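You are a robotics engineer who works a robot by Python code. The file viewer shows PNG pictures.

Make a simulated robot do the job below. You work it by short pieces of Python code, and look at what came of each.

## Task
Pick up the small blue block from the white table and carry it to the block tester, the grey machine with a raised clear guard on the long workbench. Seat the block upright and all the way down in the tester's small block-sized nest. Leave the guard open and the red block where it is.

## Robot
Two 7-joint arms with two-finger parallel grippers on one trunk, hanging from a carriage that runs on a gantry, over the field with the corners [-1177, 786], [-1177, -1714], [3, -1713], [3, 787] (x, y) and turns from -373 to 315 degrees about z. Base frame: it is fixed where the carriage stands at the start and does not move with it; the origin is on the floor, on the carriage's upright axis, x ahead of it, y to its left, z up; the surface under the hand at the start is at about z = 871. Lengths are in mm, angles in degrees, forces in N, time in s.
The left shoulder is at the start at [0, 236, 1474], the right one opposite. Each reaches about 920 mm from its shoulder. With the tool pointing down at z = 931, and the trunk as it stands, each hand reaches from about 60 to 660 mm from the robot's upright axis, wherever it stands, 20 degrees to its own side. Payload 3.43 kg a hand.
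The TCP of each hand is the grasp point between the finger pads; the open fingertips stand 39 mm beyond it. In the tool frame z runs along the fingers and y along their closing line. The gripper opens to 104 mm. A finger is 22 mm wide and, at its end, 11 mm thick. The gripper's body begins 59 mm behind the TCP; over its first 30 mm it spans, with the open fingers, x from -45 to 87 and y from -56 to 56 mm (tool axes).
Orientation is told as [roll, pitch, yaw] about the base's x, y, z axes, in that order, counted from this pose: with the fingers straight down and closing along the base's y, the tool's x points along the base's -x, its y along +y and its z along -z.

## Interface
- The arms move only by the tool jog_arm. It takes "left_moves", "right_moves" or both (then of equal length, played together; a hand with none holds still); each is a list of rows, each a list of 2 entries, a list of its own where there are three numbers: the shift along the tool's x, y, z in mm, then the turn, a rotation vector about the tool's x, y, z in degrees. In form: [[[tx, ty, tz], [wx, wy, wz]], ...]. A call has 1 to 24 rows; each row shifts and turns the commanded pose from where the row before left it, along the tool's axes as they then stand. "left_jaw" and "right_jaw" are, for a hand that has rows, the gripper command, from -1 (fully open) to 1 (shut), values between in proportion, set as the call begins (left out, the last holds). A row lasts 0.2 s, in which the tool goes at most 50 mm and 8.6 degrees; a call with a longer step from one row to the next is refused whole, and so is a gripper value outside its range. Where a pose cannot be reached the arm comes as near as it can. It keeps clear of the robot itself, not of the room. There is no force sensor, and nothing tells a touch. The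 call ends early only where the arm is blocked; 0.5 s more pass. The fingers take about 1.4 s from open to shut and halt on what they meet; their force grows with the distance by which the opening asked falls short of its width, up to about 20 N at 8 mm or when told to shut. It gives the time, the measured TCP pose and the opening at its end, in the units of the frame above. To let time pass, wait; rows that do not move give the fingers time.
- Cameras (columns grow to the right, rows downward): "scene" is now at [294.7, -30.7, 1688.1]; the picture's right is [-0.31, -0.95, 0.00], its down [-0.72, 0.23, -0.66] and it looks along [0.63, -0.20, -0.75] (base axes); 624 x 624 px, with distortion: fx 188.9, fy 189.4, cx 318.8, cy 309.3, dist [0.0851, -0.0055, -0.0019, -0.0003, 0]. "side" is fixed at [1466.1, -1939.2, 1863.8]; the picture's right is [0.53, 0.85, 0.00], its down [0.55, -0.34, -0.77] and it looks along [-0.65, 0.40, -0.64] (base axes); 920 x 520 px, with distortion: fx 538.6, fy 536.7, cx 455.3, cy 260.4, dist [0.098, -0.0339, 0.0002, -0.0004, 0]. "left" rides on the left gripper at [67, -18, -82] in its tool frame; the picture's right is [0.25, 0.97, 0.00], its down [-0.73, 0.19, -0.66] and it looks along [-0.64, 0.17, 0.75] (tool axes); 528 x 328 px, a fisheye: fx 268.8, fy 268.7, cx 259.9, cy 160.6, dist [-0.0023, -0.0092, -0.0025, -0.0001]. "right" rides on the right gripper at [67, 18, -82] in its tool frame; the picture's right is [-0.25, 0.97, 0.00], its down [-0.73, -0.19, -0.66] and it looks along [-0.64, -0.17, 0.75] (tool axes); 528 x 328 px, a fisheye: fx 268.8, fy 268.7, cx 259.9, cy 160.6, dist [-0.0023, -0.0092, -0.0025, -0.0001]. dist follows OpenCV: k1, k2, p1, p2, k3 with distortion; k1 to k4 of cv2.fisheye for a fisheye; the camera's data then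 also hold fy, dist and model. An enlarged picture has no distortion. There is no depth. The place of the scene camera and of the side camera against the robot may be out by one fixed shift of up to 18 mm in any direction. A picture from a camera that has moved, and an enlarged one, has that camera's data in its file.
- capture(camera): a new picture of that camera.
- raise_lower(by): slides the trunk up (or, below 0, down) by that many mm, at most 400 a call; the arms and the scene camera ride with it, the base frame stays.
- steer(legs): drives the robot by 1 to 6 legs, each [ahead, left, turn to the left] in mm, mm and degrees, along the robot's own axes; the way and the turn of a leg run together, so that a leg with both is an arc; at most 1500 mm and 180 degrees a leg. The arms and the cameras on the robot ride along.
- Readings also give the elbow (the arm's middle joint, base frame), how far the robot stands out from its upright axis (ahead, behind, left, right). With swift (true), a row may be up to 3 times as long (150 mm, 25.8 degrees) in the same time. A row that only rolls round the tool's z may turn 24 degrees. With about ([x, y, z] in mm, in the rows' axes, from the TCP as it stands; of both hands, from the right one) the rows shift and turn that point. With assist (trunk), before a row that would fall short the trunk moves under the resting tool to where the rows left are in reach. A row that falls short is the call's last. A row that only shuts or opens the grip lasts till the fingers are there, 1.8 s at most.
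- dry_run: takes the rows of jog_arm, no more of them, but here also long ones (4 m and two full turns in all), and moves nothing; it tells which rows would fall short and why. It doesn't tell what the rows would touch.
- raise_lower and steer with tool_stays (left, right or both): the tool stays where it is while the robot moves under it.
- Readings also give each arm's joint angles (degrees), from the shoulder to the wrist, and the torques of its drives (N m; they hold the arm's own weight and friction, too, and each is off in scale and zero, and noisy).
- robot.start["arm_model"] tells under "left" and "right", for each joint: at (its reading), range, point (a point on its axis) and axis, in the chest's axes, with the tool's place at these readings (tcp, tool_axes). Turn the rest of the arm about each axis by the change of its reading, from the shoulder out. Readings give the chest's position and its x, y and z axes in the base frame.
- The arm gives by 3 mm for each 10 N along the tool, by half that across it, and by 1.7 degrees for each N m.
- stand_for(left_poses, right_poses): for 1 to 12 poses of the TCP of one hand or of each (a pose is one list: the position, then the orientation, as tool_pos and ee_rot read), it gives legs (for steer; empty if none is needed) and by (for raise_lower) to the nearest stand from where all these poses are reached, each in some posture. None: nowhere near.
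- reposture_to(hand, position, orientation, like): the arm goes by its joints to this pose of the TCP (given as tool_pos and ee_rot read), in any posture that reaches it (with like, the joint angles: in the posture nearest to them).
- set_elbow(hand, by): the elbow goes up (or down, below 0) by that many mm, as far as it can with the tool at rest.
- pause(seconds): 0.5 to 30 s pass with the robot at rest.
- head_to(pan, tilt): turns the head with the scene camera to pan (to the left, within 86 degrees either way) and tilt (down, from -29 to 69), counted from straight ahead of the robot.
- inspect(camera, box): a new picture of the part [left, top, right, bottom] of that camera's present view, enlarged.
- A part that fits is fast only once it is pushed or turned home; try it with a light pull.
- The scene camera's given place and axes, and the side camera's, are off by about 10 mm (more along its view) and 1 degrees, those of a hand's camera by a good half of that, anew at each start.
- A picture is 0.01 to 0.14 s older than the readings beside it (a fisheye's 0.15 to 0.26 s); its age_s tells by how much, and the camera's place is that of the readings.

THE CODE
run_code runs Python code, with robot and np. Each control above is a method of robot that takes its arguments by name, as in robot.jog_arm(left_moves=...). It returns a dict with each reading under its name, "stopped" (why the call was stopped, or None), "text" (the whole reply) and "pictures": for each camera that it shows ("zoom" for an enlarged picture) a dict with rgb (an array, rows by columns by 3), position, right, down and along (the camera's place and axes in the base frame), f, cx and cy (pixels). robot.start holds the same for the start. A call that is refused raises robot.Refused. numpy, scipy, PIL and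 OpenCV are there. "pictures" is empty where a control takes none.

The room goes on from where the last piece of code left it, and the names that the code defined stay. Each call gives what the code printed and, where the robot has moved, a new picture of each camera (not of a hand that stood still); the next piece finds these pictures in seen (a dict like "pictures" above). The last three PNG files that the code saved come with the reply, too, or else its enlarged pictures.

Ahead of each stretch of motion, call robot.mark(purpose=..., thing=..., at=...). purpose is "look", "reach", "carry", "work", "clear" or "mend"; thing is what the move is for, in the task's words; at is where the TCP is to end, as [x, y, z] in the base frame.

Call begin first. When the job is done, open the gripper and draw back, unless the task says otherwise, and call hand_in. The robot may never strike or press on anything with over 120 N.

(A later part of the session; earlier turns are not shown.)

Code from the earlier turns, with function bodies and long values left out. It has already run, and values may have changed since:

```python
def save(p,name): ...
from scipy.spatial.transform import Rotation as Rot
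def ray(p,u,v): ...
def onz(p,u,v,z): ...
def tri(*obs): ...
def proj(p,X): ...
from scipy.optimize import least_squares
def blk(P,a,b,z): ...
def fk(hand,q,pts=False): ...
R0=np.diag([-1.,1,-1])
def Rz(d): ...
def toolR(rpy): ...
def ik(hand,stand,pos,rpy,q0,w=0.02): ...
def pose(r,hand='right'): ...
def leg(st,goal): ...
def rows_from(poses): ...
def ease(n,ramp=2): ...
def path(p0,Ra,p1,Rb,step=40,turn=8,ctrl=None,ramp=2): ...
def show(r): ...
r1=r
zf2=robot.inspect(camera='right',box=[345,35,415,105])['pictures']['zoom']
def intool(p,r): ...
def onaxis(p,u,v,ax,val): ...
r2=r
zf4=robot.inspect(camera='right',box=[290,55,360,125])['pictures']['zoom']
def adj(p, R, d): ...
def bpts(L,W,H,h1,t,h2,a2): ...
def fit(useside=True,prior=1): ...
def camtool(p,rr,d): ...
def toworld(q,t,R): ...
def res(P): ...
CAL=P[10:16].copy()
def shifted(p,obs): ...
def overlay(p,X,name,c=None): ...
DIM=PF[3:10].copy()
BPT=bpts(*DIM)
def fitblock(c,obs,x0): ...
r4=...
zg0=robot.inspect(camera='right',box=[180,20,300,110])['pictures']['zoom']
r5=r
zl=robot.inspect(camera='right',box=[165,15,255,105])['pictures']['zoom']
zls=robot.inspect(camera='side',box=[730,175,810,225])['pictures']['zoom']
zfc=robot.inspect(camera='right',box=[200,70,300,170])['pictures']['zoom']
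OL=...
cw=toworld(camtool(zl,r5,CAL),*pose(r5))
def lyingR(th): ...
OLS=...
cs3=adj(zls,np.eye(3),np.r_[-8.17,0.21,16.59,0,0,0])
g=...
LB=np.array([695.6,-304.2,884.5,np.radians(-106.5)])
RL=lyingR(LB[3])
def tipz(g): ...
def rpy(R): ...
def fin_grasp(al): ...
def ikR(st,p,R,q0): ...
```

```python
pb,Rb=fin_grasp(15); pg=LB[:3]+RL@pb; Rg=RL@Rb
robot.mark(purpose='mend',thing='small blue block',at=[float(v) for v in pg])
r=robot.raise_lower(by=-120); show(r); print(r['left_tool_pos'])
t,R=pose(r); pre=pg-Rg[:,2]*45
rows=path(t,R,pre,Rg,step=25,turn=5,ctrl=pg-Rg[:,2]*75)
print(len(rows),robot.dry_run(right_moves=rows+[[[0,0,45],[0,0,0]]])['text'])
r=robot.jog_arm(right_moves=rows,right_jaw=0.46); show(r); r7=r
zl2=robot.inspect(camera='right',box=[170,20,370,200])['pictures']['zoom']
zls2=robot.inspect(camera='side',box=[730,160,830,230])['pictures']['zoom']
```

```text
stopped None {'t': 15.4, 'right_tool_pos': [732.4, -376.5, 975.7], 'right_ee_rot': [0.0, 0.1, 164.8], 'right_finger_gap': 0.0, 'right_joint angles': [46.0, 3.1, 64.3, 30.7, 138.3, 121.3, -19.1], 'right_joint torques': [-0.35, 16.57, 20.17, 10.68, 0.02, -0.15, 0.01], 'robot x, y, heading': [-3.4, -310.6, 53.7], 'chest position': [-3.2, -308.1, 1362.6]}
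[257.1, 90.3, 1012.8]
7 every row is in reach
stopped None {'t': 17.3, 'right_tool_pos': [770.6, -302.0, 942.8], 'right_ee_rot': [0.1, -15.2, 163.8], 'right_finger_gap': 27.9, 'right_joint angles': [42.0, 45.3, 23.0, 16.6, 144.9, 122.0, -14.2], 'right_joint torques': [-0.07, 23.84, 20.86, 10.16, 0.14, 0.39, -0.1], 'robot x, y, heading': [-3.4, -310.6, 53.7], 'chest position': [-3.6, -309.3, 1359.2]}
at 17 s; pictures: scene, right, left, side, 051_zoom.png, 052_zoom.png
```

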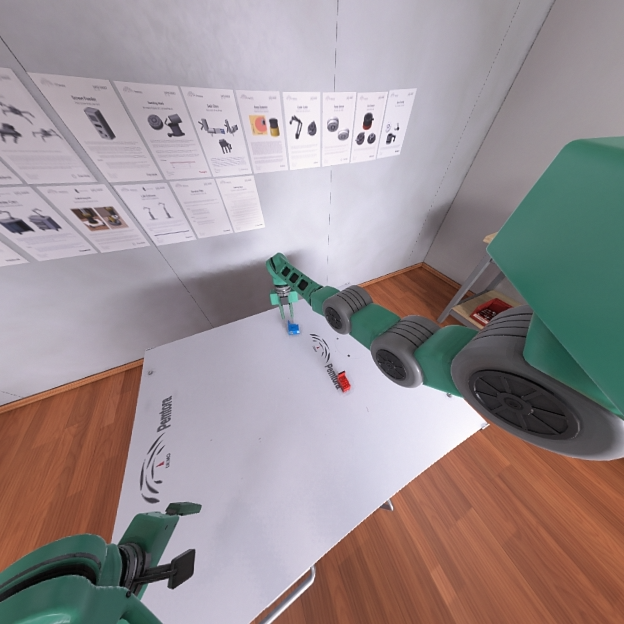

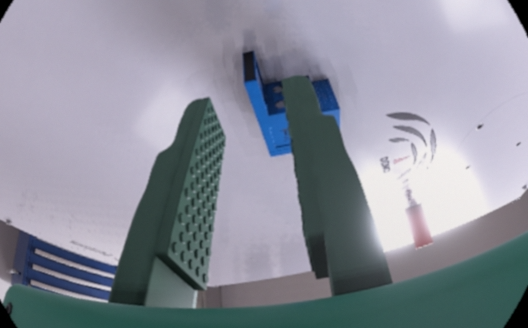

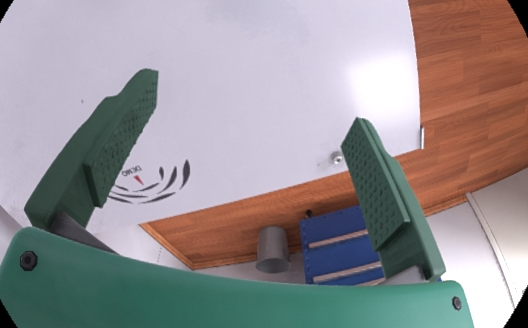

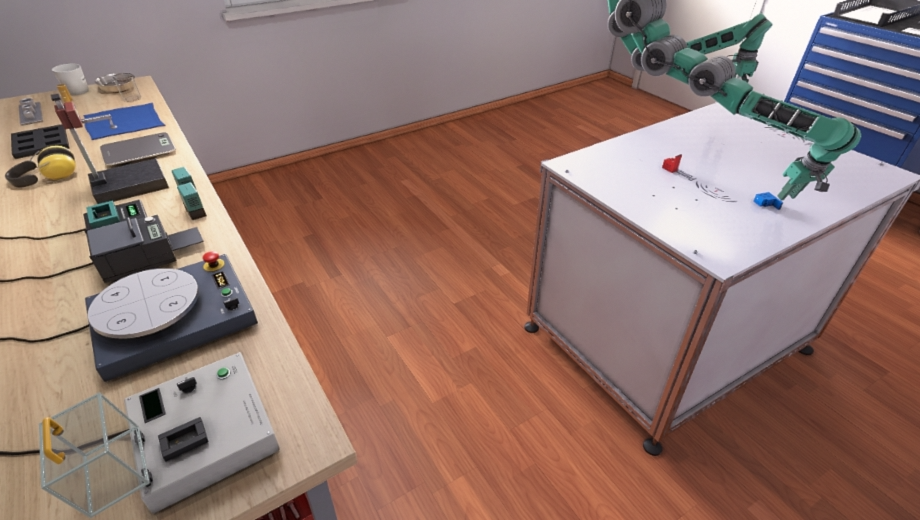

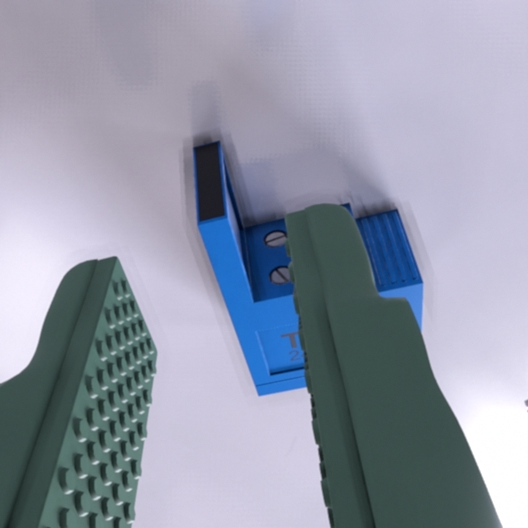

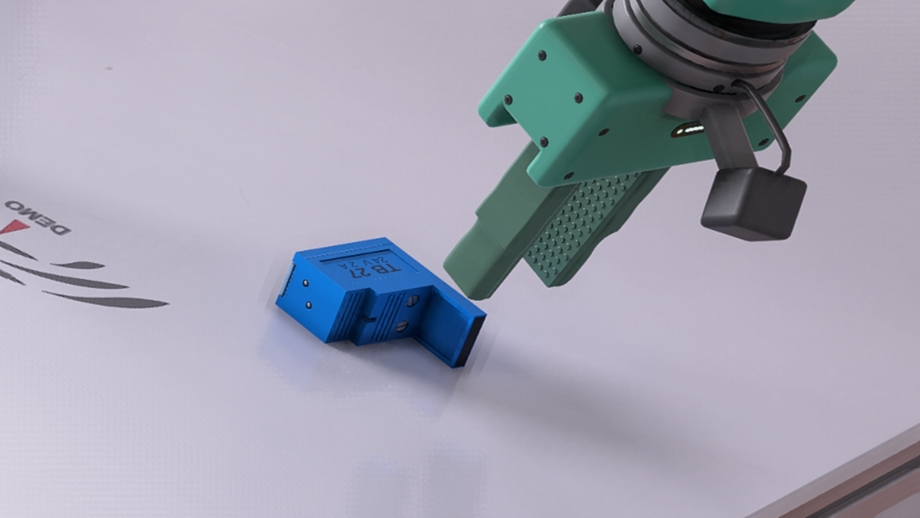

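```python
OL2=[('fbo',193,147),('ffo',220,141),('fbl',197,224),('ffl',226,218),('B',258,396),('fin0',254,302),('fin0o',244,228),('mo',350,203),('lo',397,209),('ll',423,283)]
c=camtool(zl2,r7,CAL); t,R=pose(r7); cw=toworld(c,t,R)
g=least_squares(lambda x: np.concatenate([proj(cw,x[:3]+lyingR(x[3])@np.array(BPT[n]))[0]-[u,v] for n,u,v in OL2]),LB)
print(g.x,np.degrees(g.x[3]),g.fun)
LB2=g.x.copy(); RL2=lyingR(LB2[3]); pg2=LB2[:3]+RL2@pb; Rg2=RL2@Rb
print(R.T@(pg2-t),np.degrees(Rot.from_matrix(R.T@Rg2).as_rotvec()),pg2)
```

```text
[ 695.93 -300.57  885.1    -1.86] -106.85177654427358 [-0.02  0.   -0.78 -0.81  0.96  0.97  1.47 -0.1   0.52 -0.07 -1.04  1.11
 -0.62 -0.4  -0.89 -0.38  0.   -0.38 -0.01 -0.18]
[-1.06  0.26 44.03] [0.27 0.2  0.63] [ 758.44 -298.82  900.59]
at 17 s; pictures: none, as the robot has not moved
```

```python
rows=path(np.zeros(3),np.eye(3),[-1.0,0.3,44.2],Rot.from_euler('z',0.4,degrees=True).as_matrix(),step=15)
robot.mark(purpose='mend',thing='small blue block',at=[float(v) for v in pg2])
r=robot.jog_arm(right_moves=rows); show(r); r8=r
if not r['stopped']:
    r=robot.jog_arm(right_moves=[[[0,0,0],[0,0,0]]],right_jaw=1.0); show(r); r9=r
zl3=robot.inspect(camera='right',box=[170,40,400,240])['pictures']['zoom']
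zls3=robot.inspect(camera='side',box=[730,165,830,230])['pictures']['zoom']
```

```text
stopped None {'t': 18.5, 'right_tool_pos': [758.4, -301.2, 900.0], 'right_ee_rot': [0.2, -15.3, 163.2], 'right_finger_gap': 27.9, 'right_joint angles': [41.7, 43.9, 18.6, 18.7, 148.3, 116.3, -10.5], 'right_joint torques': [-0.34, 23.44, 19.44, 9.79, 0.26, 0.26, -0.02], 'robot x, y, heading': [-3.4, -310.6, 53.7], 'chest position': [-3.9, -309.4, 1359.1]}
stopped None {'t': 19.5, 'right_tool_pos': [758.5, -301.0, 900.1], 'right_ee_rot': [0.0, -15.2, 163.2], 'right_finger_gap': 6.3, 'right_joint angles': [41.7, 43.9, 18.6, 18.7, 148.3, 116.2, -10.5], 'right_joint torques': [-0.36, 22.49, 19.82, 10.1, 0.16, 0.36, -0.04], 'robot x, y, heading': [-3.4, -310.6, 53.7], 'chest position': [-3.9, -309.4, 1359.1]}
at 20 s; pictures: scene, right, side, 056_zoom.png, 057_zoom.png
```

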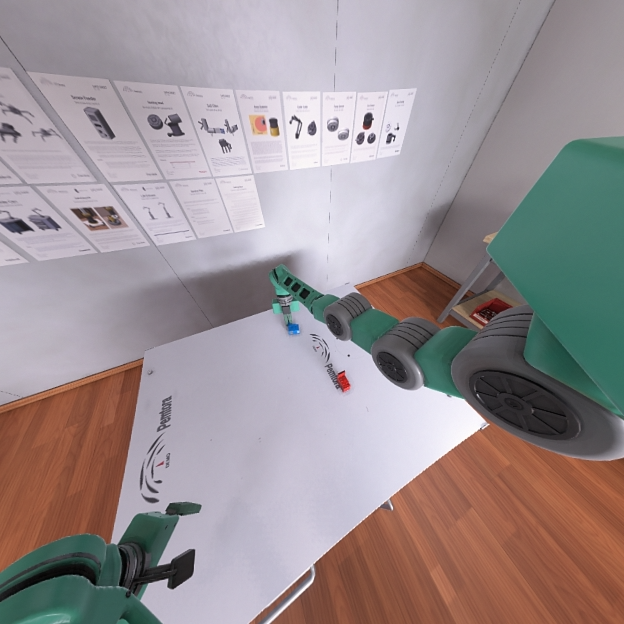

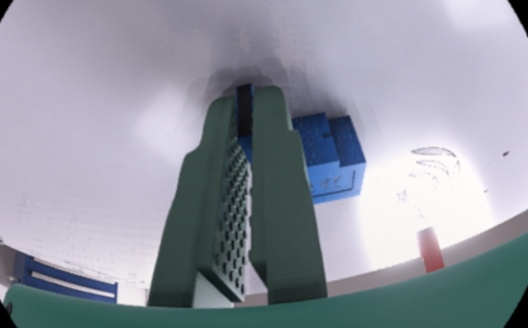

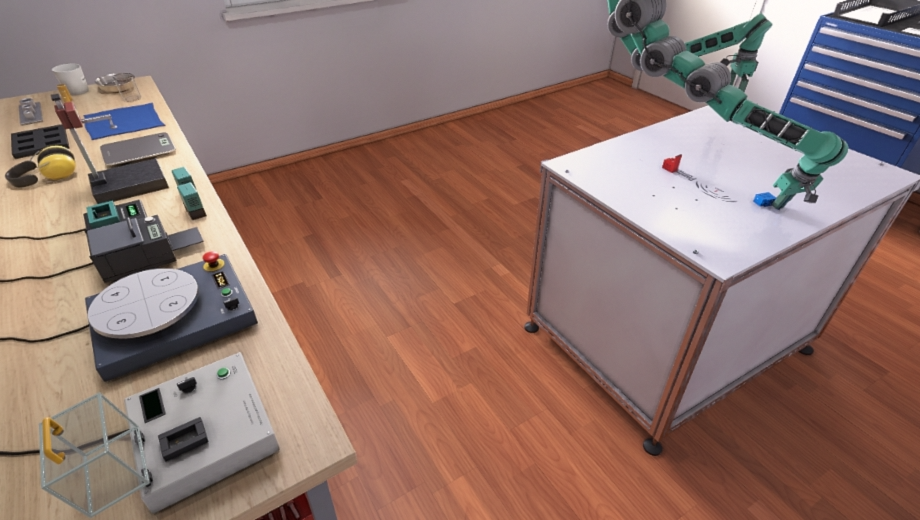

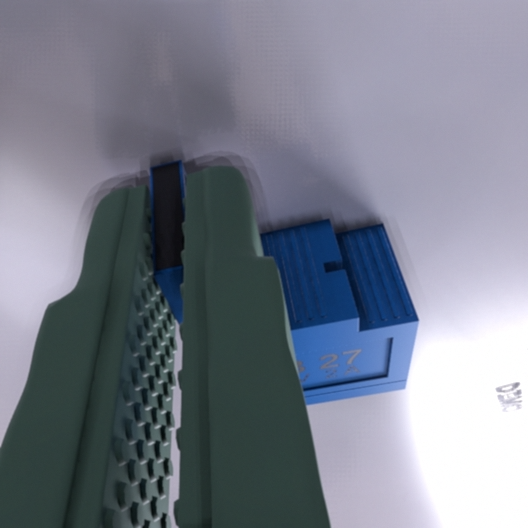

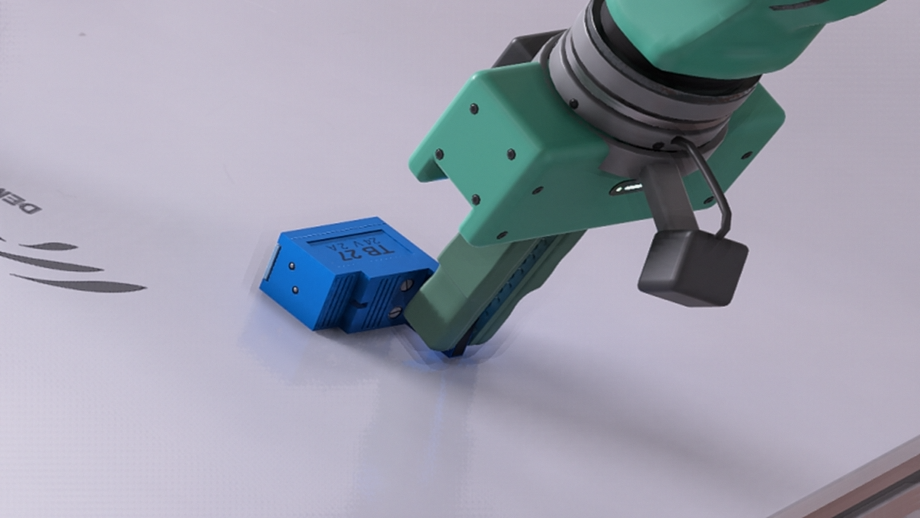

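```python
t,R=pose(r9)
RLg=R@Rb.T                       # block axes as held
thb=np.degrees(np.arctan2(RLg[1,0],RLg[0,0])); RU=Rz(thb)
oL=t-RLg@pb
edge=np.array([0,13.45,0]); e0=oL+RLg@edge; e1=np.array([742,-285,0])+RU@edge; e1[2]=e0[2]
rv=Rot.from_matrix(RU@RLg.T).as_rotvec(); print(thb,np.degrees(rv),e0,e1)
ps=[(t,R),(t+[0,0,4],R)]
for s in ease(14,2)[1:]:
    Q=Rot.from_rotvec(rv*s).as_matrix(); e=e0+(e1-e0)*s+[0,0,min(12,6+60*s)]
    ps.append((e+Q@(t-e0),Q@R))
rows=rows_from(ps); print(np.array(rows).reshape(-1,6).max(0))
print(robot.dry_run(right_moves=rows+[[[-11,0,3],[0,0,0]]])['text'])
st=(-3.4,-310.6,53.7,1359); q=np.array(r9['right_joint angles']); W=lambda X: Rz(st[2])@X+[st[0],st[1],st[3]]
for p,Rm in ps[1::2]+[(ps[-1][0]-[0,0,12],ps[-1][1])]:
    q,e=ikR(st,p,Rm,q); T,A,J=fk('right',q,True); J=[W(j) for j in J]
    seg=np.concatenate([np.linspace(J[i],J[i+1],20) for i in (2,3,4)])
    print(q.round(),round(e,1),J[3].round(),J[4].round(),J[5].round(),'to red top',np.linalg.norm(seg-[400,-385,930],axis=1).min().round())
```

```text
-106.80000000000001 [-26.07 -86.35  -0.  ] [ 695.89 -302.78  871.37] [ 754.88 -288.89  871.37]
[-1.05  0.   -0.75  0.    7.52  0.  ]
every row is in reach
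[ 42.  43.  20.  19. 148. 117. -11.] 0.0 [ 453. -394. 1201.] [ 564. -370. 1147.] [ 812. -317. 1111.] to red top 267.0
[ 40.  30.  30.  29. 144. 118. -10.] 0.0 [ 421. -394. 1172.] [ 538. -366. 1133.] [ 787. -307. 1131.] to red top 236.0
[ 37.  15.  37.  46. 140. 112.  -3.] 0.0 [ 370. -395. 1133.] [ 489. -359. 1111.] [ 732. -285. 1145.] to red top 194.0
[ 33.   4.  39.  58. 135. 100.   6.] 0.0 [ 325. -398. 1104.] [ 442. -353. 1091.] [ 676. -263. 1141.] to red top 166.0
[ 28.  -4.  38.  68. 129.  87.  18.] 0.0 [ 284. -404. 1083.] [ 397. -350. 1069.] [ 624. -242. 1118.] to red top 144.0
[ 24.  -9.  34.  73. 119.  74.  34.] 0.0 [ 252. -413. 1068.] [ 359. -350. 1047.] [ 579. -223. 1080.] to red top 128.0
[ 20. -10.  28.  73. 101.  64.  54.] 0.0 [ 233. -419. 1057.] [ 334. -351. 1023.] [ 546. -208. 1028.] to red top 114.0
[18. -9. 24. 72. 90. 62. 65.] 0.0 [ 230. -419. 1053.] [ 326. -350. 1010.] [ 535. -202.  998.] to red top 106.0
[18. -8. 23. 71. 89. 61. 67.] 0.0 [ 231. -418. 1052.] [ 327. -350. 1006.] [ 535. -202.  986.] to red top 102.0
at 20 s; pictures: scene, side
```

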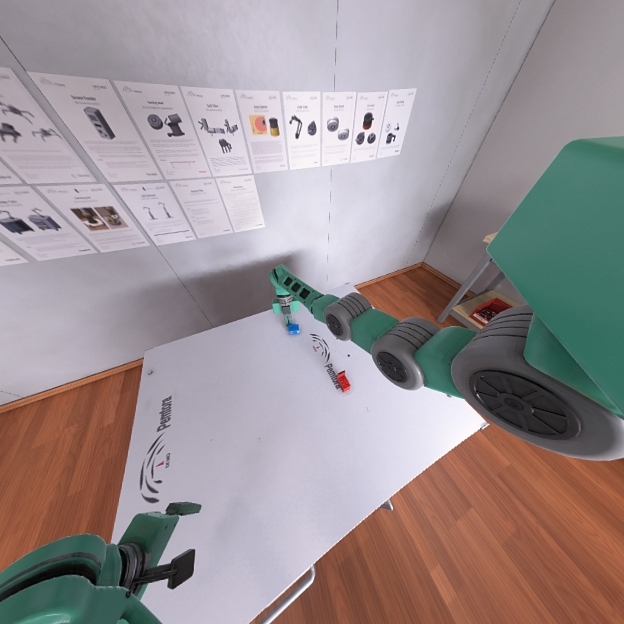

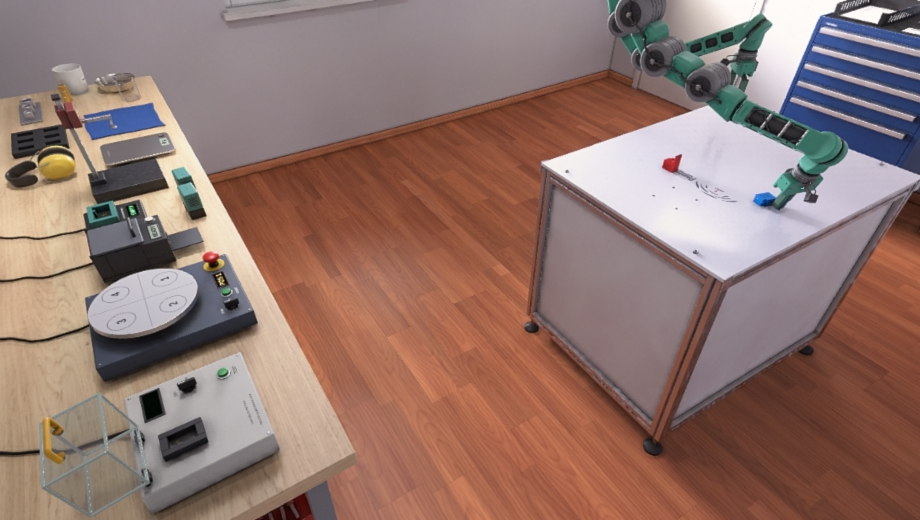

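```python
robot.mark(purpose='mend',thing='small blue block',at=[float(v) for v in ps[-1][0]-[0,0,12]])
r=robot.jog_arm(right_moves=rows); show(r); r10=r; print(r['right_elbow'])
zl4=robot.inspect(camera='right',box=[170,40,400,240])['pictures']['zoom']
zls4=robot.inspect(camera='side',box=[720,160,820,230])['pictures']['zoom']
```

```text
stopped None {'t': 23.1, 'right_tool_pos': [730.7, -262.3, 943.9], 'right_ee_rot': [1.0, 75.2, 164.0], 'right_finger_gap': 6.3, 'right_joint angles': [18.0, -11.3, 27.9, 70.3, 89.5, 61.8, 65.7], 'right_joint torques': [-1.03, 12.5, 17.1, 10.54, -0.87, -0.42, -0.01], 'robot x, y, heading': [-3.4, -310.6, 53.7], 'chest position': [-4.0, -309.4, 1359.1]}
[228.2, -417.0, 1055.8]
at 23 s; pictures: scene, right, side, 062_zoom.png, 063_zoom.png
```

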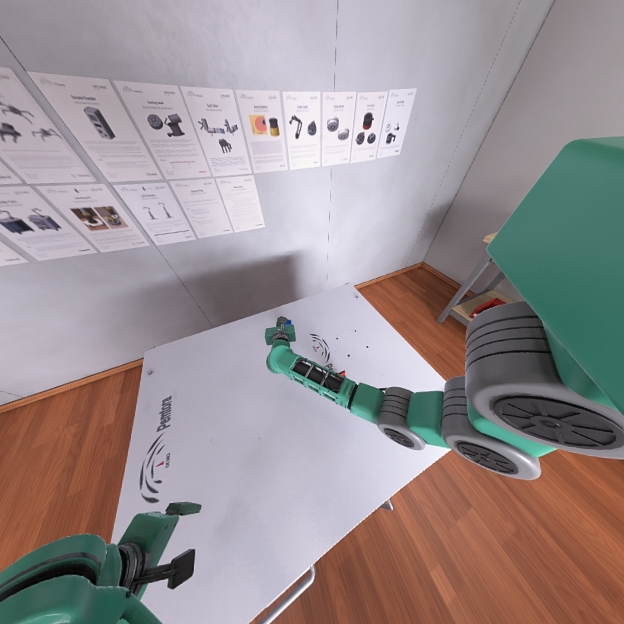

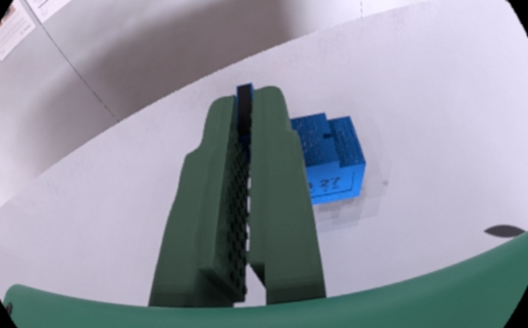

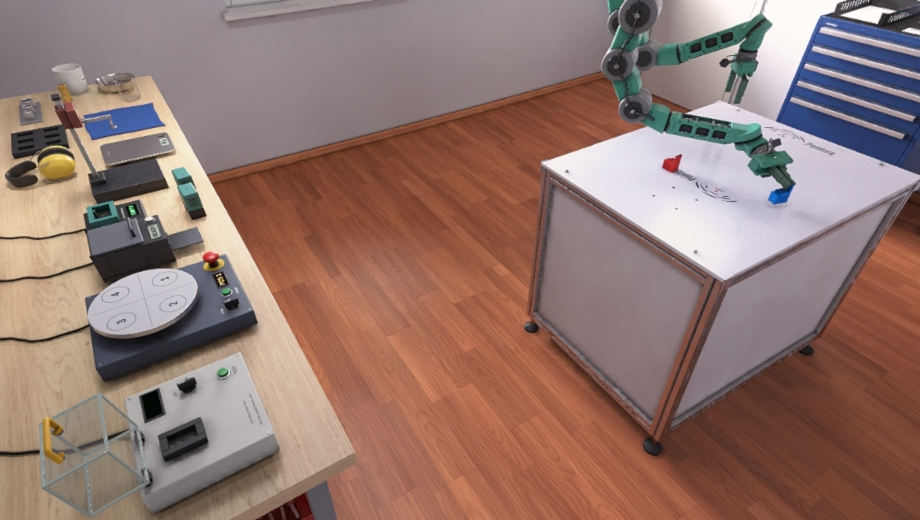

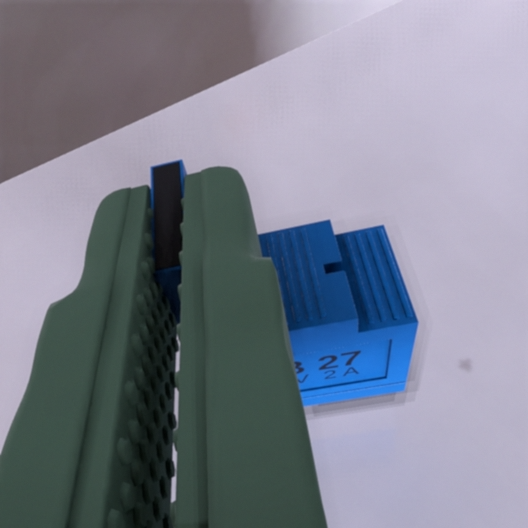

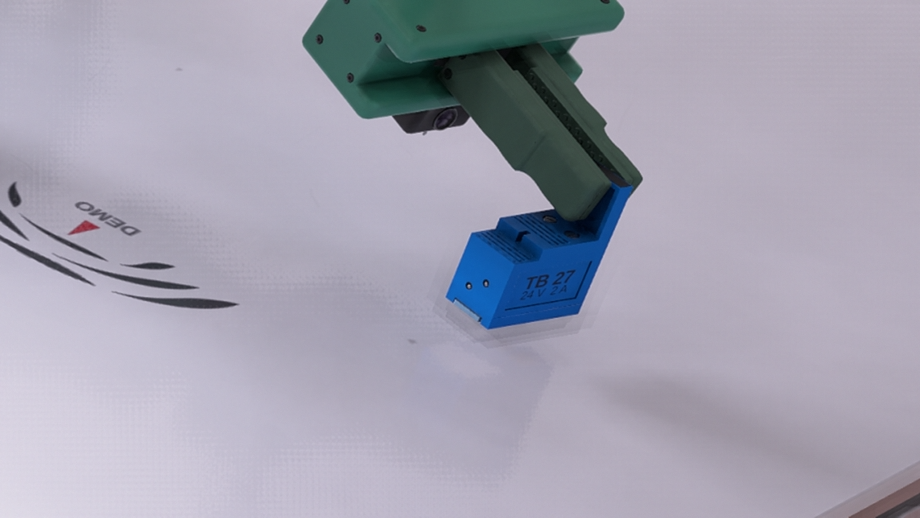

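```python
OL4=[('fbo',150,166),('ffo',182,160),('mo',330,220),('lo',383,225),('ll',418,321),('C',406,389),('ml',358,318),('fbl',155,271)]
c=camtool(zl4,r10,CAL)
def fit6(c,obs,p0,Rinit):
    def rs(x):
        Rm=Rot.from_rotvec(np.radians(x[3:])).as_matrix()@Rinit
        return np.concatenate([proj(c,x[:3]+Rm@np.array(BPT[n]))[0]-[u,v] for n,u,v in obs])
    g=least_squares(rs,np.r_[p0,0,0,0]); return g.x[:3],Rot.from_rotvec(np.radians(g.x[3:])).as_matrix()@Rinit,g.x[3:],np.abs(g.fun).max()
po,Ro,dv,e=fit6(c,OL4,-Rb.T@pb,Rb.T); print(po,-Rb.T@pb,dv,e)
t,R=pose(r10)
print([ (t+R@(po+Ro@np.array(BPT[n]))) for n in 'ABCD'])
print([ (t+R@(Rb.T@(np.array(BPT[n])-pb))) for n in 'ABCD'])
```

```text
[-53.59  19.21  28.69] [-53.29  19.8   30.31] [ 0.17 -0.62  0.16] 1.6067572129297218
[array([ 757.96, -267.02,  884.73]), array([ 732.23, -259.22,  884.92]), array([ 718.96, -303.05,  884.97]), array([ 744.69, -310.84,  884.77])]
[array([ 759.4 , -268.1 ,  884.67]), array([ 733.68, -260.25,  884.57]), array([ 720.32, -304.05,  884.78]), array([ 746.04, -311.89,  884.87])]
at 23 s; pictures: none, as the robot has not moved
```

```python
t,R=pose(r10)
rows=path(t,R,t+[0,0,-13.2],R,step=5)
robot.mark(purpose='mend',thing='small blue block',at=[float(v) for v in t+[0,0,-13.2]])
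r=robot.jog_arm(right_moves=rows); show(r); r11=r
if not r['stopped']:
    r=robot.jog_arm(right_moves=[[[0,0,0],[0,0,0]]],right_jaw=0.5); show(r); r12=r
zl5=robot.inspect(camera='right',box=[170,40,400,240])['pictures']['zoom']
zls5=robot.inspect(camera='side',box=[720,160,820,230])['pictures']['zoom']
zarm=robot.inspect(camera='side',box=[600,80,830,220])['pictures']['zoom']
```

```text
stopped None {'t': 24.2, 'right_tool_pos': [731.7, -263.4, 930.6], 'right_ee_rot': [1.3, 75.4, 164.4], 'right_finger_gap': 6.3, 'right_joint angles': [18.2, -10.2, 26.5, 68.6, 88.2, 61.0, 68.2], 'right_joint torques': [-0.19, 12.45, 16.08, 9.99, -0.53, -0.36, -0.05], 'robot x, y, heading': [-3.4, -310.6, 53.7], 'chest position': [-3.9, -309.4, 1359.2]}
stopped None {'t': 25.2, 'right_tool_pos': [731.5, -262.6, 929.9], 'right_ee_rot': [1.3, 75.1, 164.5], 'right_finger_gap': 26.1, 'right_joint angles': [18.3, -10.1, 26.5, 68.5, 88.6, 61.0, 68.0], 'right_joint torques': [-0.46, 12.22, 16.59, 10.72, -0.73, -0.41, -0.06], 'robot x, y, heading': [-3.4, -310.6, 53.7], 'chest position': [-3.9, -309.4, 1359.1]}
at 25 s; pictures: scene, right, side, 067_zoom.png, 068_zoom.png, 069_zoom.png
```

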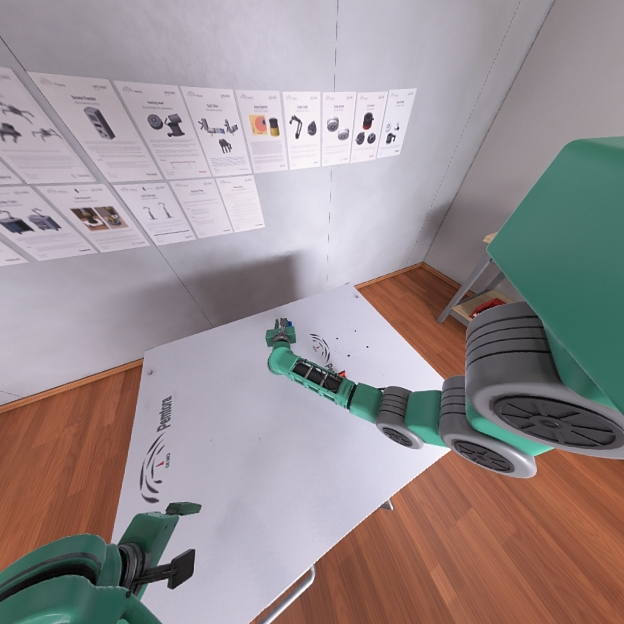

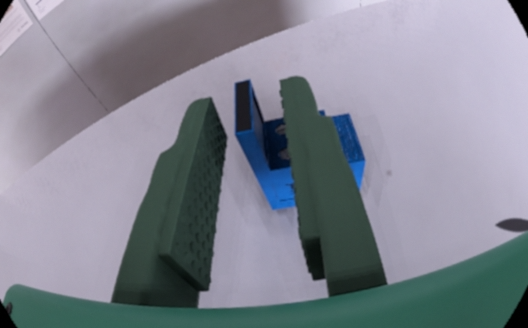

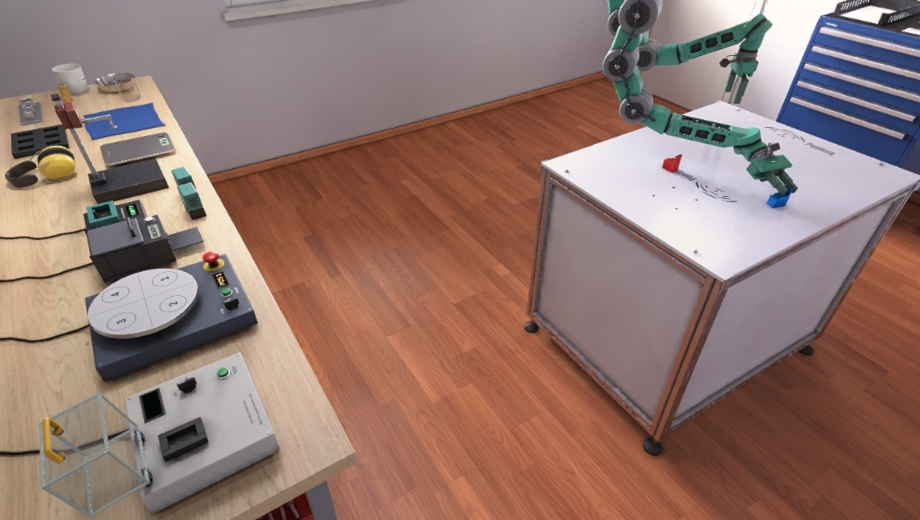

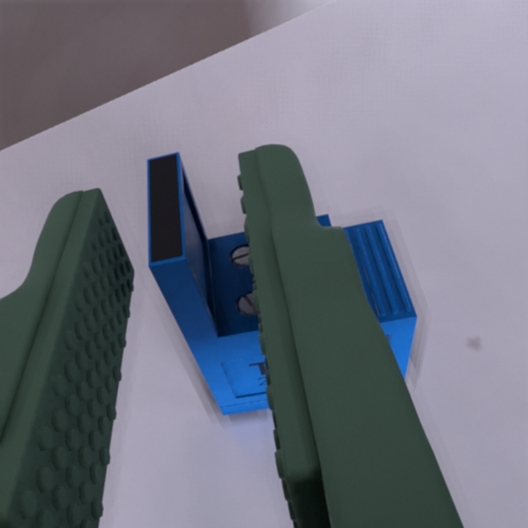

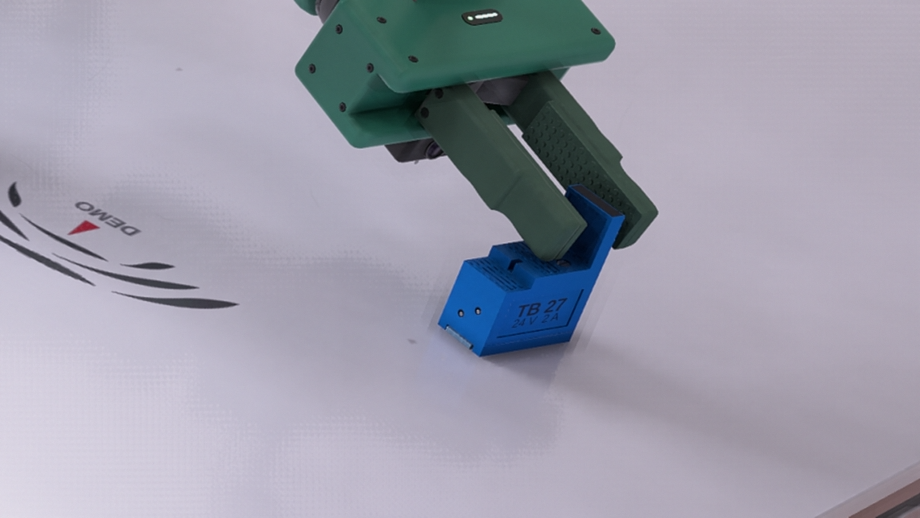

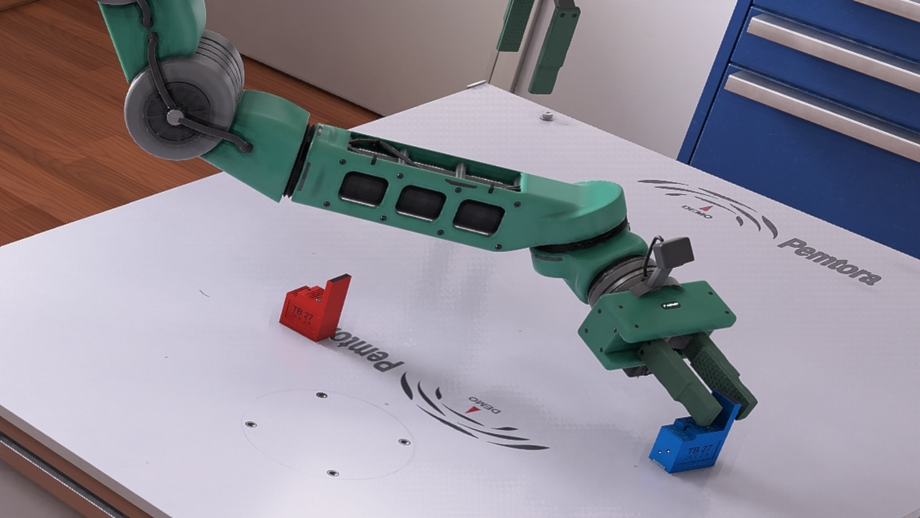

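```python
t,R=pose(r12)
OL5=[('fbo',147,160),('ffo',179,153),('fbl',149,266),('ffl',184,259),('mo',329,214),('lo',382,220),('ll',417,316),('B',223,415),('fin0',219,337)]
cw=toworld(camtool(zl5,r12,CAL),t,R)
g=least_squares(lambda x: np.concatenate([proj(cw,x[:3]+Rz(x[3])@np.array(BPT[n]))[0]-[u,v] for n,u,v in OL5]),[739,-285,871,-107]); print(g.x,np.abs(g.fun).max())
UB=g.x.copy(); RU=Rz(UB[3])
tip0=t+R[:,2]*28; tip1=np.r_[UB[:2],871]+RU@[-10,0,98]
pit0=np.degrees(np.arccos(-R[2,2])); yaw0=np.degrees(np.arctan2(R[1,1],R[0,1]))-90
if yaw0<0: yaw0+=360
print(pit0,yaw0)
yaw1=UB[3]+180
ps=[(t,R),(t+[0,0,10],R),(t+[0,0,28],R)]
E=ease(17,2)
for i,s in enumerate(E[1:]):
    Rm=toolR([0,pit0*(1-s),yaw0+(yaw1-yaw0)*s])
    tip=tip0+(tip1-tip0)*s; tip[2]=tip1[2] if i>0 else tip0[2]+41
    ps.append((tip-Rm[:,2]*28,Rm))
rows=rows_from(ps); print(np.linalg.norm(np.array(rows),axis=2).max(0),len(rows))
d=robot.dry_run(right_moves=rows+[[[0,0,80],[0,0,0]]])['text']; print(d)
if d.startswith('every'):
    robot.mark(purpose='mend',thing='small blue block',at=[float(v) for v in np.r_[tip1[:2],916]])
    r=robot.jog_arm(right_moves=rows,right_jaw=0.0); show(r); r13=r
    zb6=robot.inspect(camera='right',box=[180,0,320,130])['pictures']['zoom']
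```

```text
[ 739.53 -285.38  872.38 -107.22] 1.7155111706921105
75.10392394385367 163.24369684445622
[18.    7.84] 19
every row is in reach
stopped None {'t': 29.4, 'right_tool_pos': [743.7, -276.8, 997.7], 'right_ee_rot': [-0.2, -0.1, 73.0], 'right_finger_gap': 52.2, 'right_joint angles': [36.3, 22.5, 28.5, 56.2, 128.7, 136.5, 72.9], 'right_joint torques': [-0.28, 20.4, 19.42, 9.52, -0.03, 0.02, -0.12], 'robot x, y, heading': [-3.4, -310.6, 53.7], 'chest position': [-4.0, -309.4, 1359.1]}
at 29 s; pictures: scene, right, side, 073_zoom.png
```

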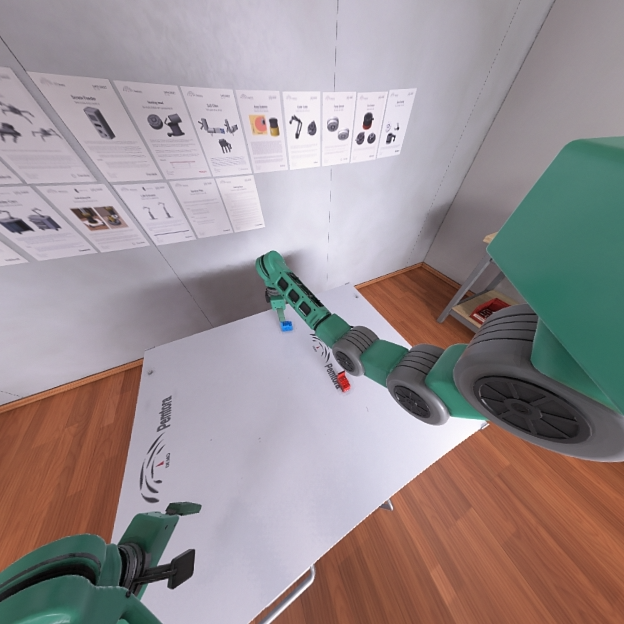

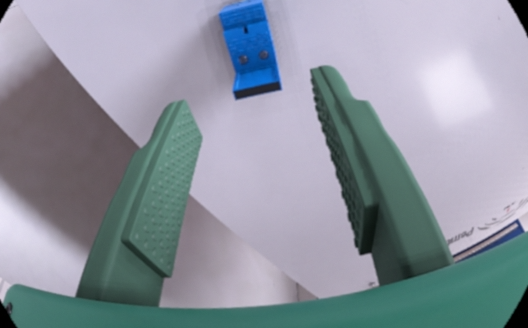

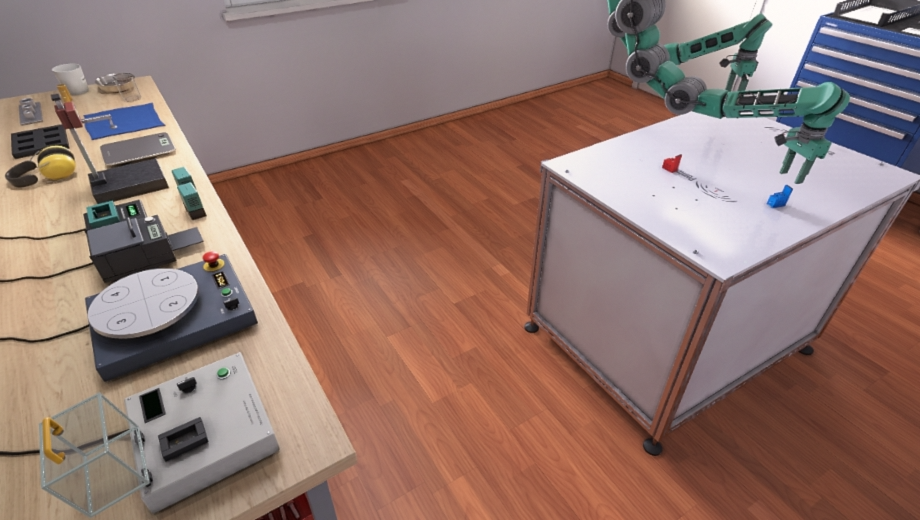

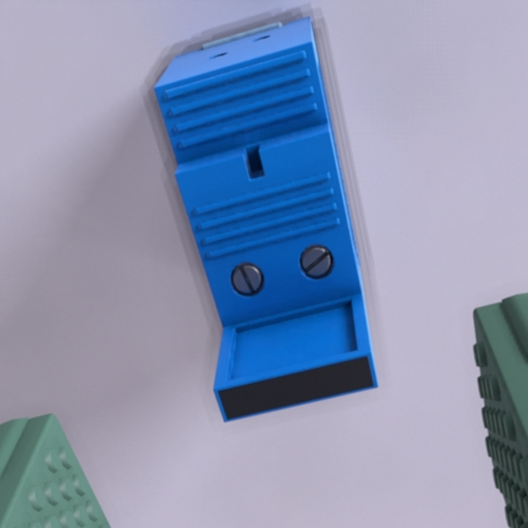

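```python
O6=[('C',310,17),('D',174,57),('ll',313,42),('lo',154,87),('ml',331,131),('mo',174,173),('ffl',371,352),('ffo',213,387),('fbl',378,387),('fbo',224,422),('fin0',361,293),('fin0o',222,326)]
x,e=fitblock(camtool(zb6,r13,CAL),O6,[10,0,126,0,0,0]); print(x,e)
t,R=pose(r13); print(t+R@x[:3])
assert e<4 and abs(x[2]-126)<4 and abs(x[1])<6 and abs(x[5])<3
dx=x[0]-10; dy=x[1]; dz=x[2]-45.3
rows=path(np.zeros(3),np.eye(3),[dx,dy,dz],Rot.from_euler('z',x[5],degrees=True).as_matrix(),step=22,ctrl=[dx,dy,dz*0.4])
robot.mark(purpose='mend',thing='small blue block',at=[float(v) for v in t+R@[dx,dy,dz]])
r=robot.jog_arm(right_moves=rows); show(r); r14=r
if not r['stopped']:
    r=robot.jog_arm(right_moves=[[[0,0,0],[0,0,0]]],right_jaw=1.0); show(r); r15=r
zg2=robot.inspect(camera='right',box=[170,10,320,130])['pictures']['zoom']
zgs2=robot.inspect(camera='side',box=[730,150,840,225])['pictures']['zoom']
```

```text
[ 10.02   0.39 126.29   0.21  -0.44   1.16] 1.5675487753619564
[ 740.89 -286.19  871.39]
stopped None {'t': 31.0, 'right_tool_pos': [742.3, -275.8, 916.5], 'right_ee_rot': [0.0, 0.0, 72.0], 'right_finger_gap': 52.2, 'right_joint angles': [36.3, 24.2, 18.8, 54.4, 138.8, 120.4, 84.1], 'right_joint torques': [-0.08, 19.32, 19.55, 10.76, 0.08, -0.06, -0.01], 'robot x, y, heading': [-3.4, -310.6, 53.7], 'chest position': [-3.9, -309.4, 1359.1]}
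stopped None {'t': 32.2, 'right_tool_pos': [742.3, -275.9, 917.0], 'right_ee_rot': [0.0, 0.0, 71.7], 'right_finger_gap': 27.3, 'right_joint angles': [36.3, 24.1, 18.9, 54.5, 138.8, 120.5, 84.4], 'right_joint torques': [0.0, 19.64, 18.97, 10.27, 0.05, 0.04, -0.07], 'robot x, y, heading': [-3.4, -310.6, 53.7], 'chest position': [-3.9, -309.4, 1359.1]}
at 32 s; pictures: scene, right, side, 077_zoom.png, 078_zoom.png
```

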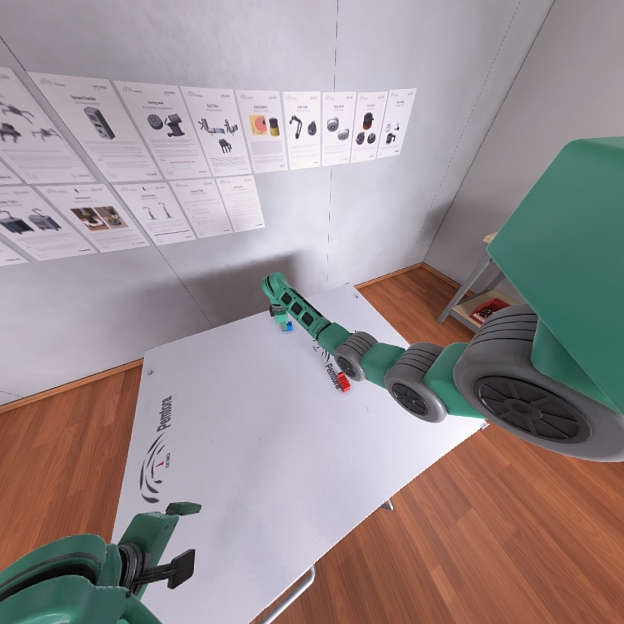

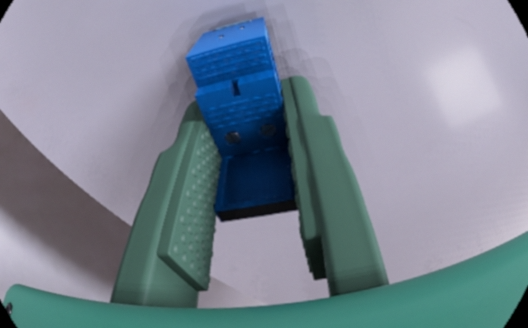

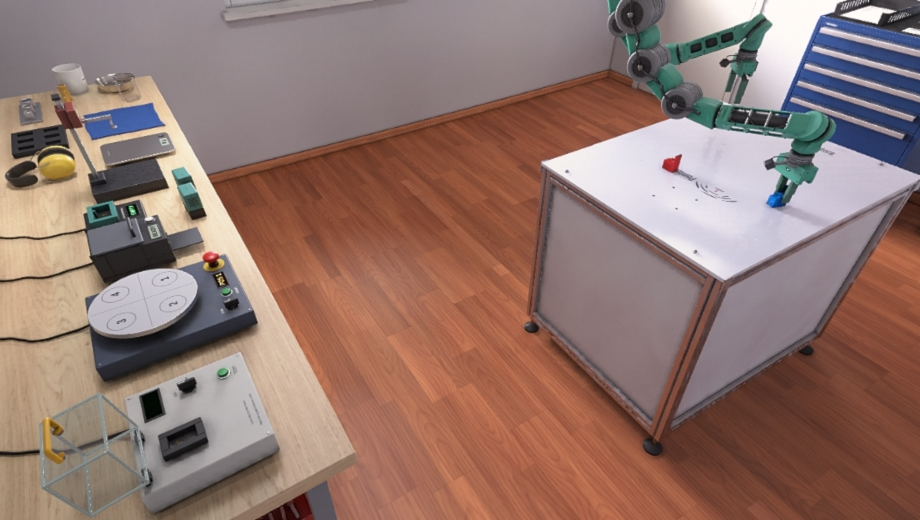

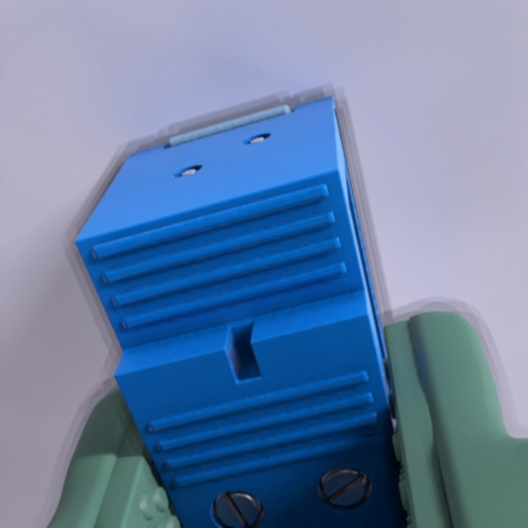

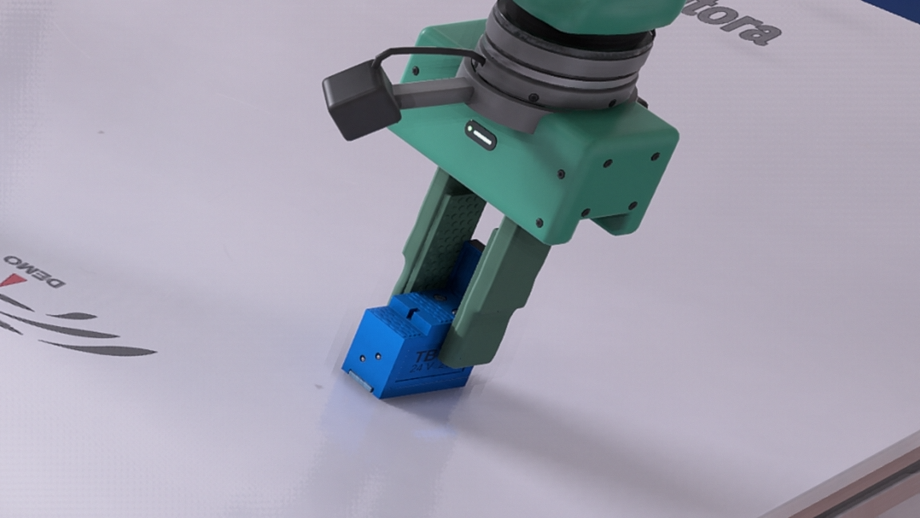

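```python
t,R=pose(r15)
robot.mark(purpose='carry',thing='small blue block',at=[712,-2076,990])
r=robot.jog_arm(right_moves=path(t,R,t+[0,0,25],R,step=9)); show(r); r16=r
zg3=robot.inspect(camera='right',box=[170,10,320,130])['pictures']['zoom']
```

```text
stopped None {'t': 33.3, 'right_tool_pos': [741.3, -276.2, 942.5], 'right_ee_rot': [0.0, 0.0, 71.7], 'right_finger_gap': 27.3, 'right_joint angles': [36.3, 23.0, 21.9, 56.1, 135.5, 126.0, 81.1], 'right_joint torques': [-0.85, 19.99, 19.16, 10.18, 0.03, -0.03, -0.06], 'robot x, y, heading': [-3.4, -310.6, 53.7], 'chest position': [-4.0, -309.4, 1359.1]}
at 33 s; pictures: scene, right, side, 081_zoom.png
```

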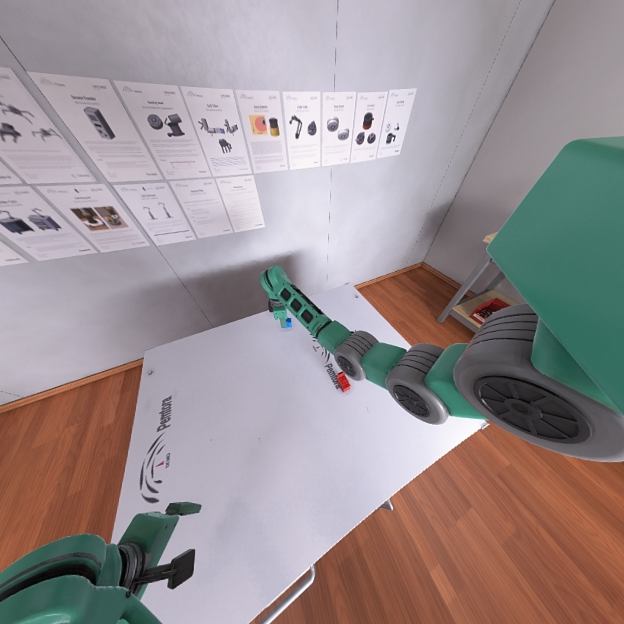

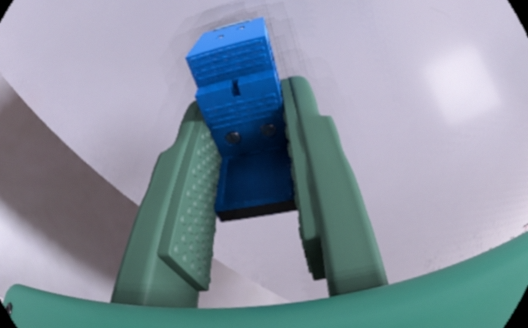

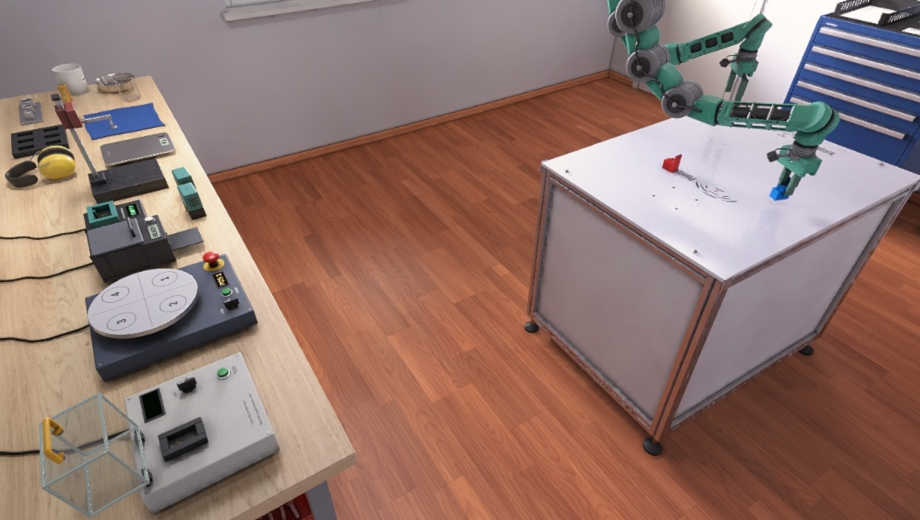

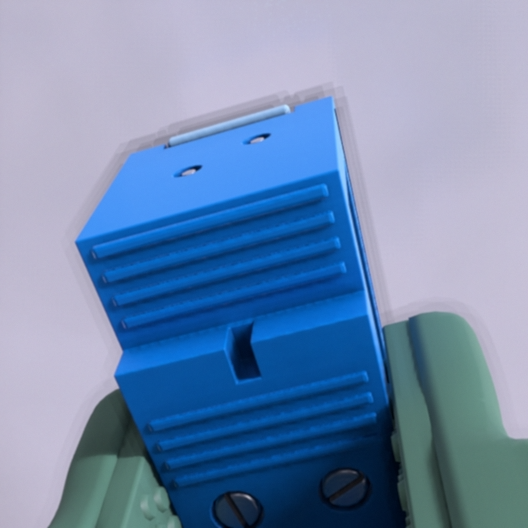

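```python
for zc in (1359,1420,1480):
  for h in (40,53.7):
    for z in (1000,1050,1080):
        out=[]
        for q0 in ([70,10,60,30,140,120,-150.],[70,25,25,60,125,140,-160.]):
            q,e=ik('right',(-2,-1710,h,zc),[706,-2078,z],[0,0,-90],np.array(q0)); out.append((q.round(),round(e,1)))
        print(zc,h,z,out)
```

```text
1359 40 1000 [(array([  59.,   16.,   58.,   26.,  138.,  123., -151.]), np.float64(0.0)), (array([  59.,   26.,   23.,   59.,  128.,  138., -161.]), np.float64(0.0))]
1359 40 1050 [(array([  59.,   17.,   64.,   23.,  133.,  130., -156.]), np.float64(0.0)), (array([  59.,   26.,   31.,   56.,  120.,  148., -169.]), np.float64(0.0))]
1359 40 1080 [(array([  59.,   18.,   67.,   21.,  130.,  134., -158.]), np.float64(0.0)), (array([  59.,   24.,   39.,   51.,  117.,  152., -172.]), np.float64(0.0))]
1359 53.7 1000 [(array([  77.,    8.,   64.,   28.,  136.,  125., -157.]), np.float64(0.0)), (array([  77.,   20.,   27.,   63.,  125.,  141., -169.]), np.float64(0.0))]
1359 53.7 1050 [(array([  77.,    9.,   70.,   25.,  132.,  132., -162.]), np.float64(0.0)), (array([  77.,   15.,   47.,   49.,  122.,  146., -172.]), np.float64(0.0))]
1359 53.7 1080 [(array([  77.,   11.,   74.,   22.,  129.,  136., -165.]), np.float64(0.0)), (array([  77.,   13.,   60.,   38.,  122.,  146., -172.]), np.float64(0.0))]
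1420 40 1000 [(array([  59.,   16.,   50.,   26.,  143.,  113., -146.]), np.float64(0.0)), (array([  59.,   26.,   17.,   57.,  136.,  125., -153.]), np.float64(0.0))]
1420 40 1050 [(array([  59.,   16.,   57.,   26.,  138.,  121., -150.]), np.float64(0.0)), (array([  59.,   26.,   22.,   59.,  129.,  135., -159.]), np.float64(0.0))]
1420 40 1080 [(array([  59.,   16.,   60.,   25.,  136.,  126., -153.]), np.float64(0.0)), (array([  59.,   26.,   26.,   58.,  125.,  142., -164.]), np.float64(0.0))]
1420 53.7 1000 [(array([  77.,    9.,   56.,   29.,  142.,  115., -152.]), np.float64(0.0)), (array([  77.,   20.,   20.,   62.,  134.,  128., -160.]), np.float64(0.0))]
1420 53.7 1050 [(array([  77.,    8.,   63.,   28.,  137.,  123., -156.]), np.float64(0.0)), (array([  77.,   20.,   26.,   63.,  127.,  139., -167.]), np.float64(0.0))]
1420 53.7 1080 [(array([  77.,    8.,   66.,   27.,  135.,  127., -159.]), np.float64(0.0)), (array([  77.,   19.,   30.,   62.,  122.,  145., -172.]), np.float64(0.0))]
1480 40 1000 [(array([  59.,   20.,   41.,   24.,  148.,  103., -141.]), np.float64(0.0)), (array([  59.,   28.,   12.,   52.,  143.,  113., -145.]), np.float64(0.0))]
1480 40 1050 [(array([  59.,   17.,   49.,   26.,  144.,  112., -145.]), np.float64(0.0)), (array([  59.,   26.,   16.,   56.,  137.,  123., -151.]), np.float64(0.0))]
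1480 40 1080 [(array([  59.,   16.,   53.,   26.,  141.,  116., -147.]), np.float64(0.0)), (array([  59.,   26.,   19.,   58.,  133.,  129., -155.]), np.float64(0.0))]
1480 53.7 1000 [(array([  77.,   12.,   48.,   27.,  147.,  105., -147.]), np.float64(0.0)), (array([  77.,   22.,   15.,   58.,  141.,  116., -152.]), np.float64(0.0))]
1480 53.7 1050 [(array([  77.,    9.,   55.,   29.,  143.,  114., -151.]), np.float64(0.0)), (array([  77.,   21.,   19.,   61.,  135.,  126., -158.]), np.float64(0.0))]
1480 53.7 1080 [(array([  77.,    8.,   59.,   29.,  140.,  118., -154.]), np.float64(0.0)), (array([  77.,   20.,   22.,   63.,  131.,  133., -162.]), np.float64(0.0))]
at 33 s; pictures: none, as the robot has not moved
```

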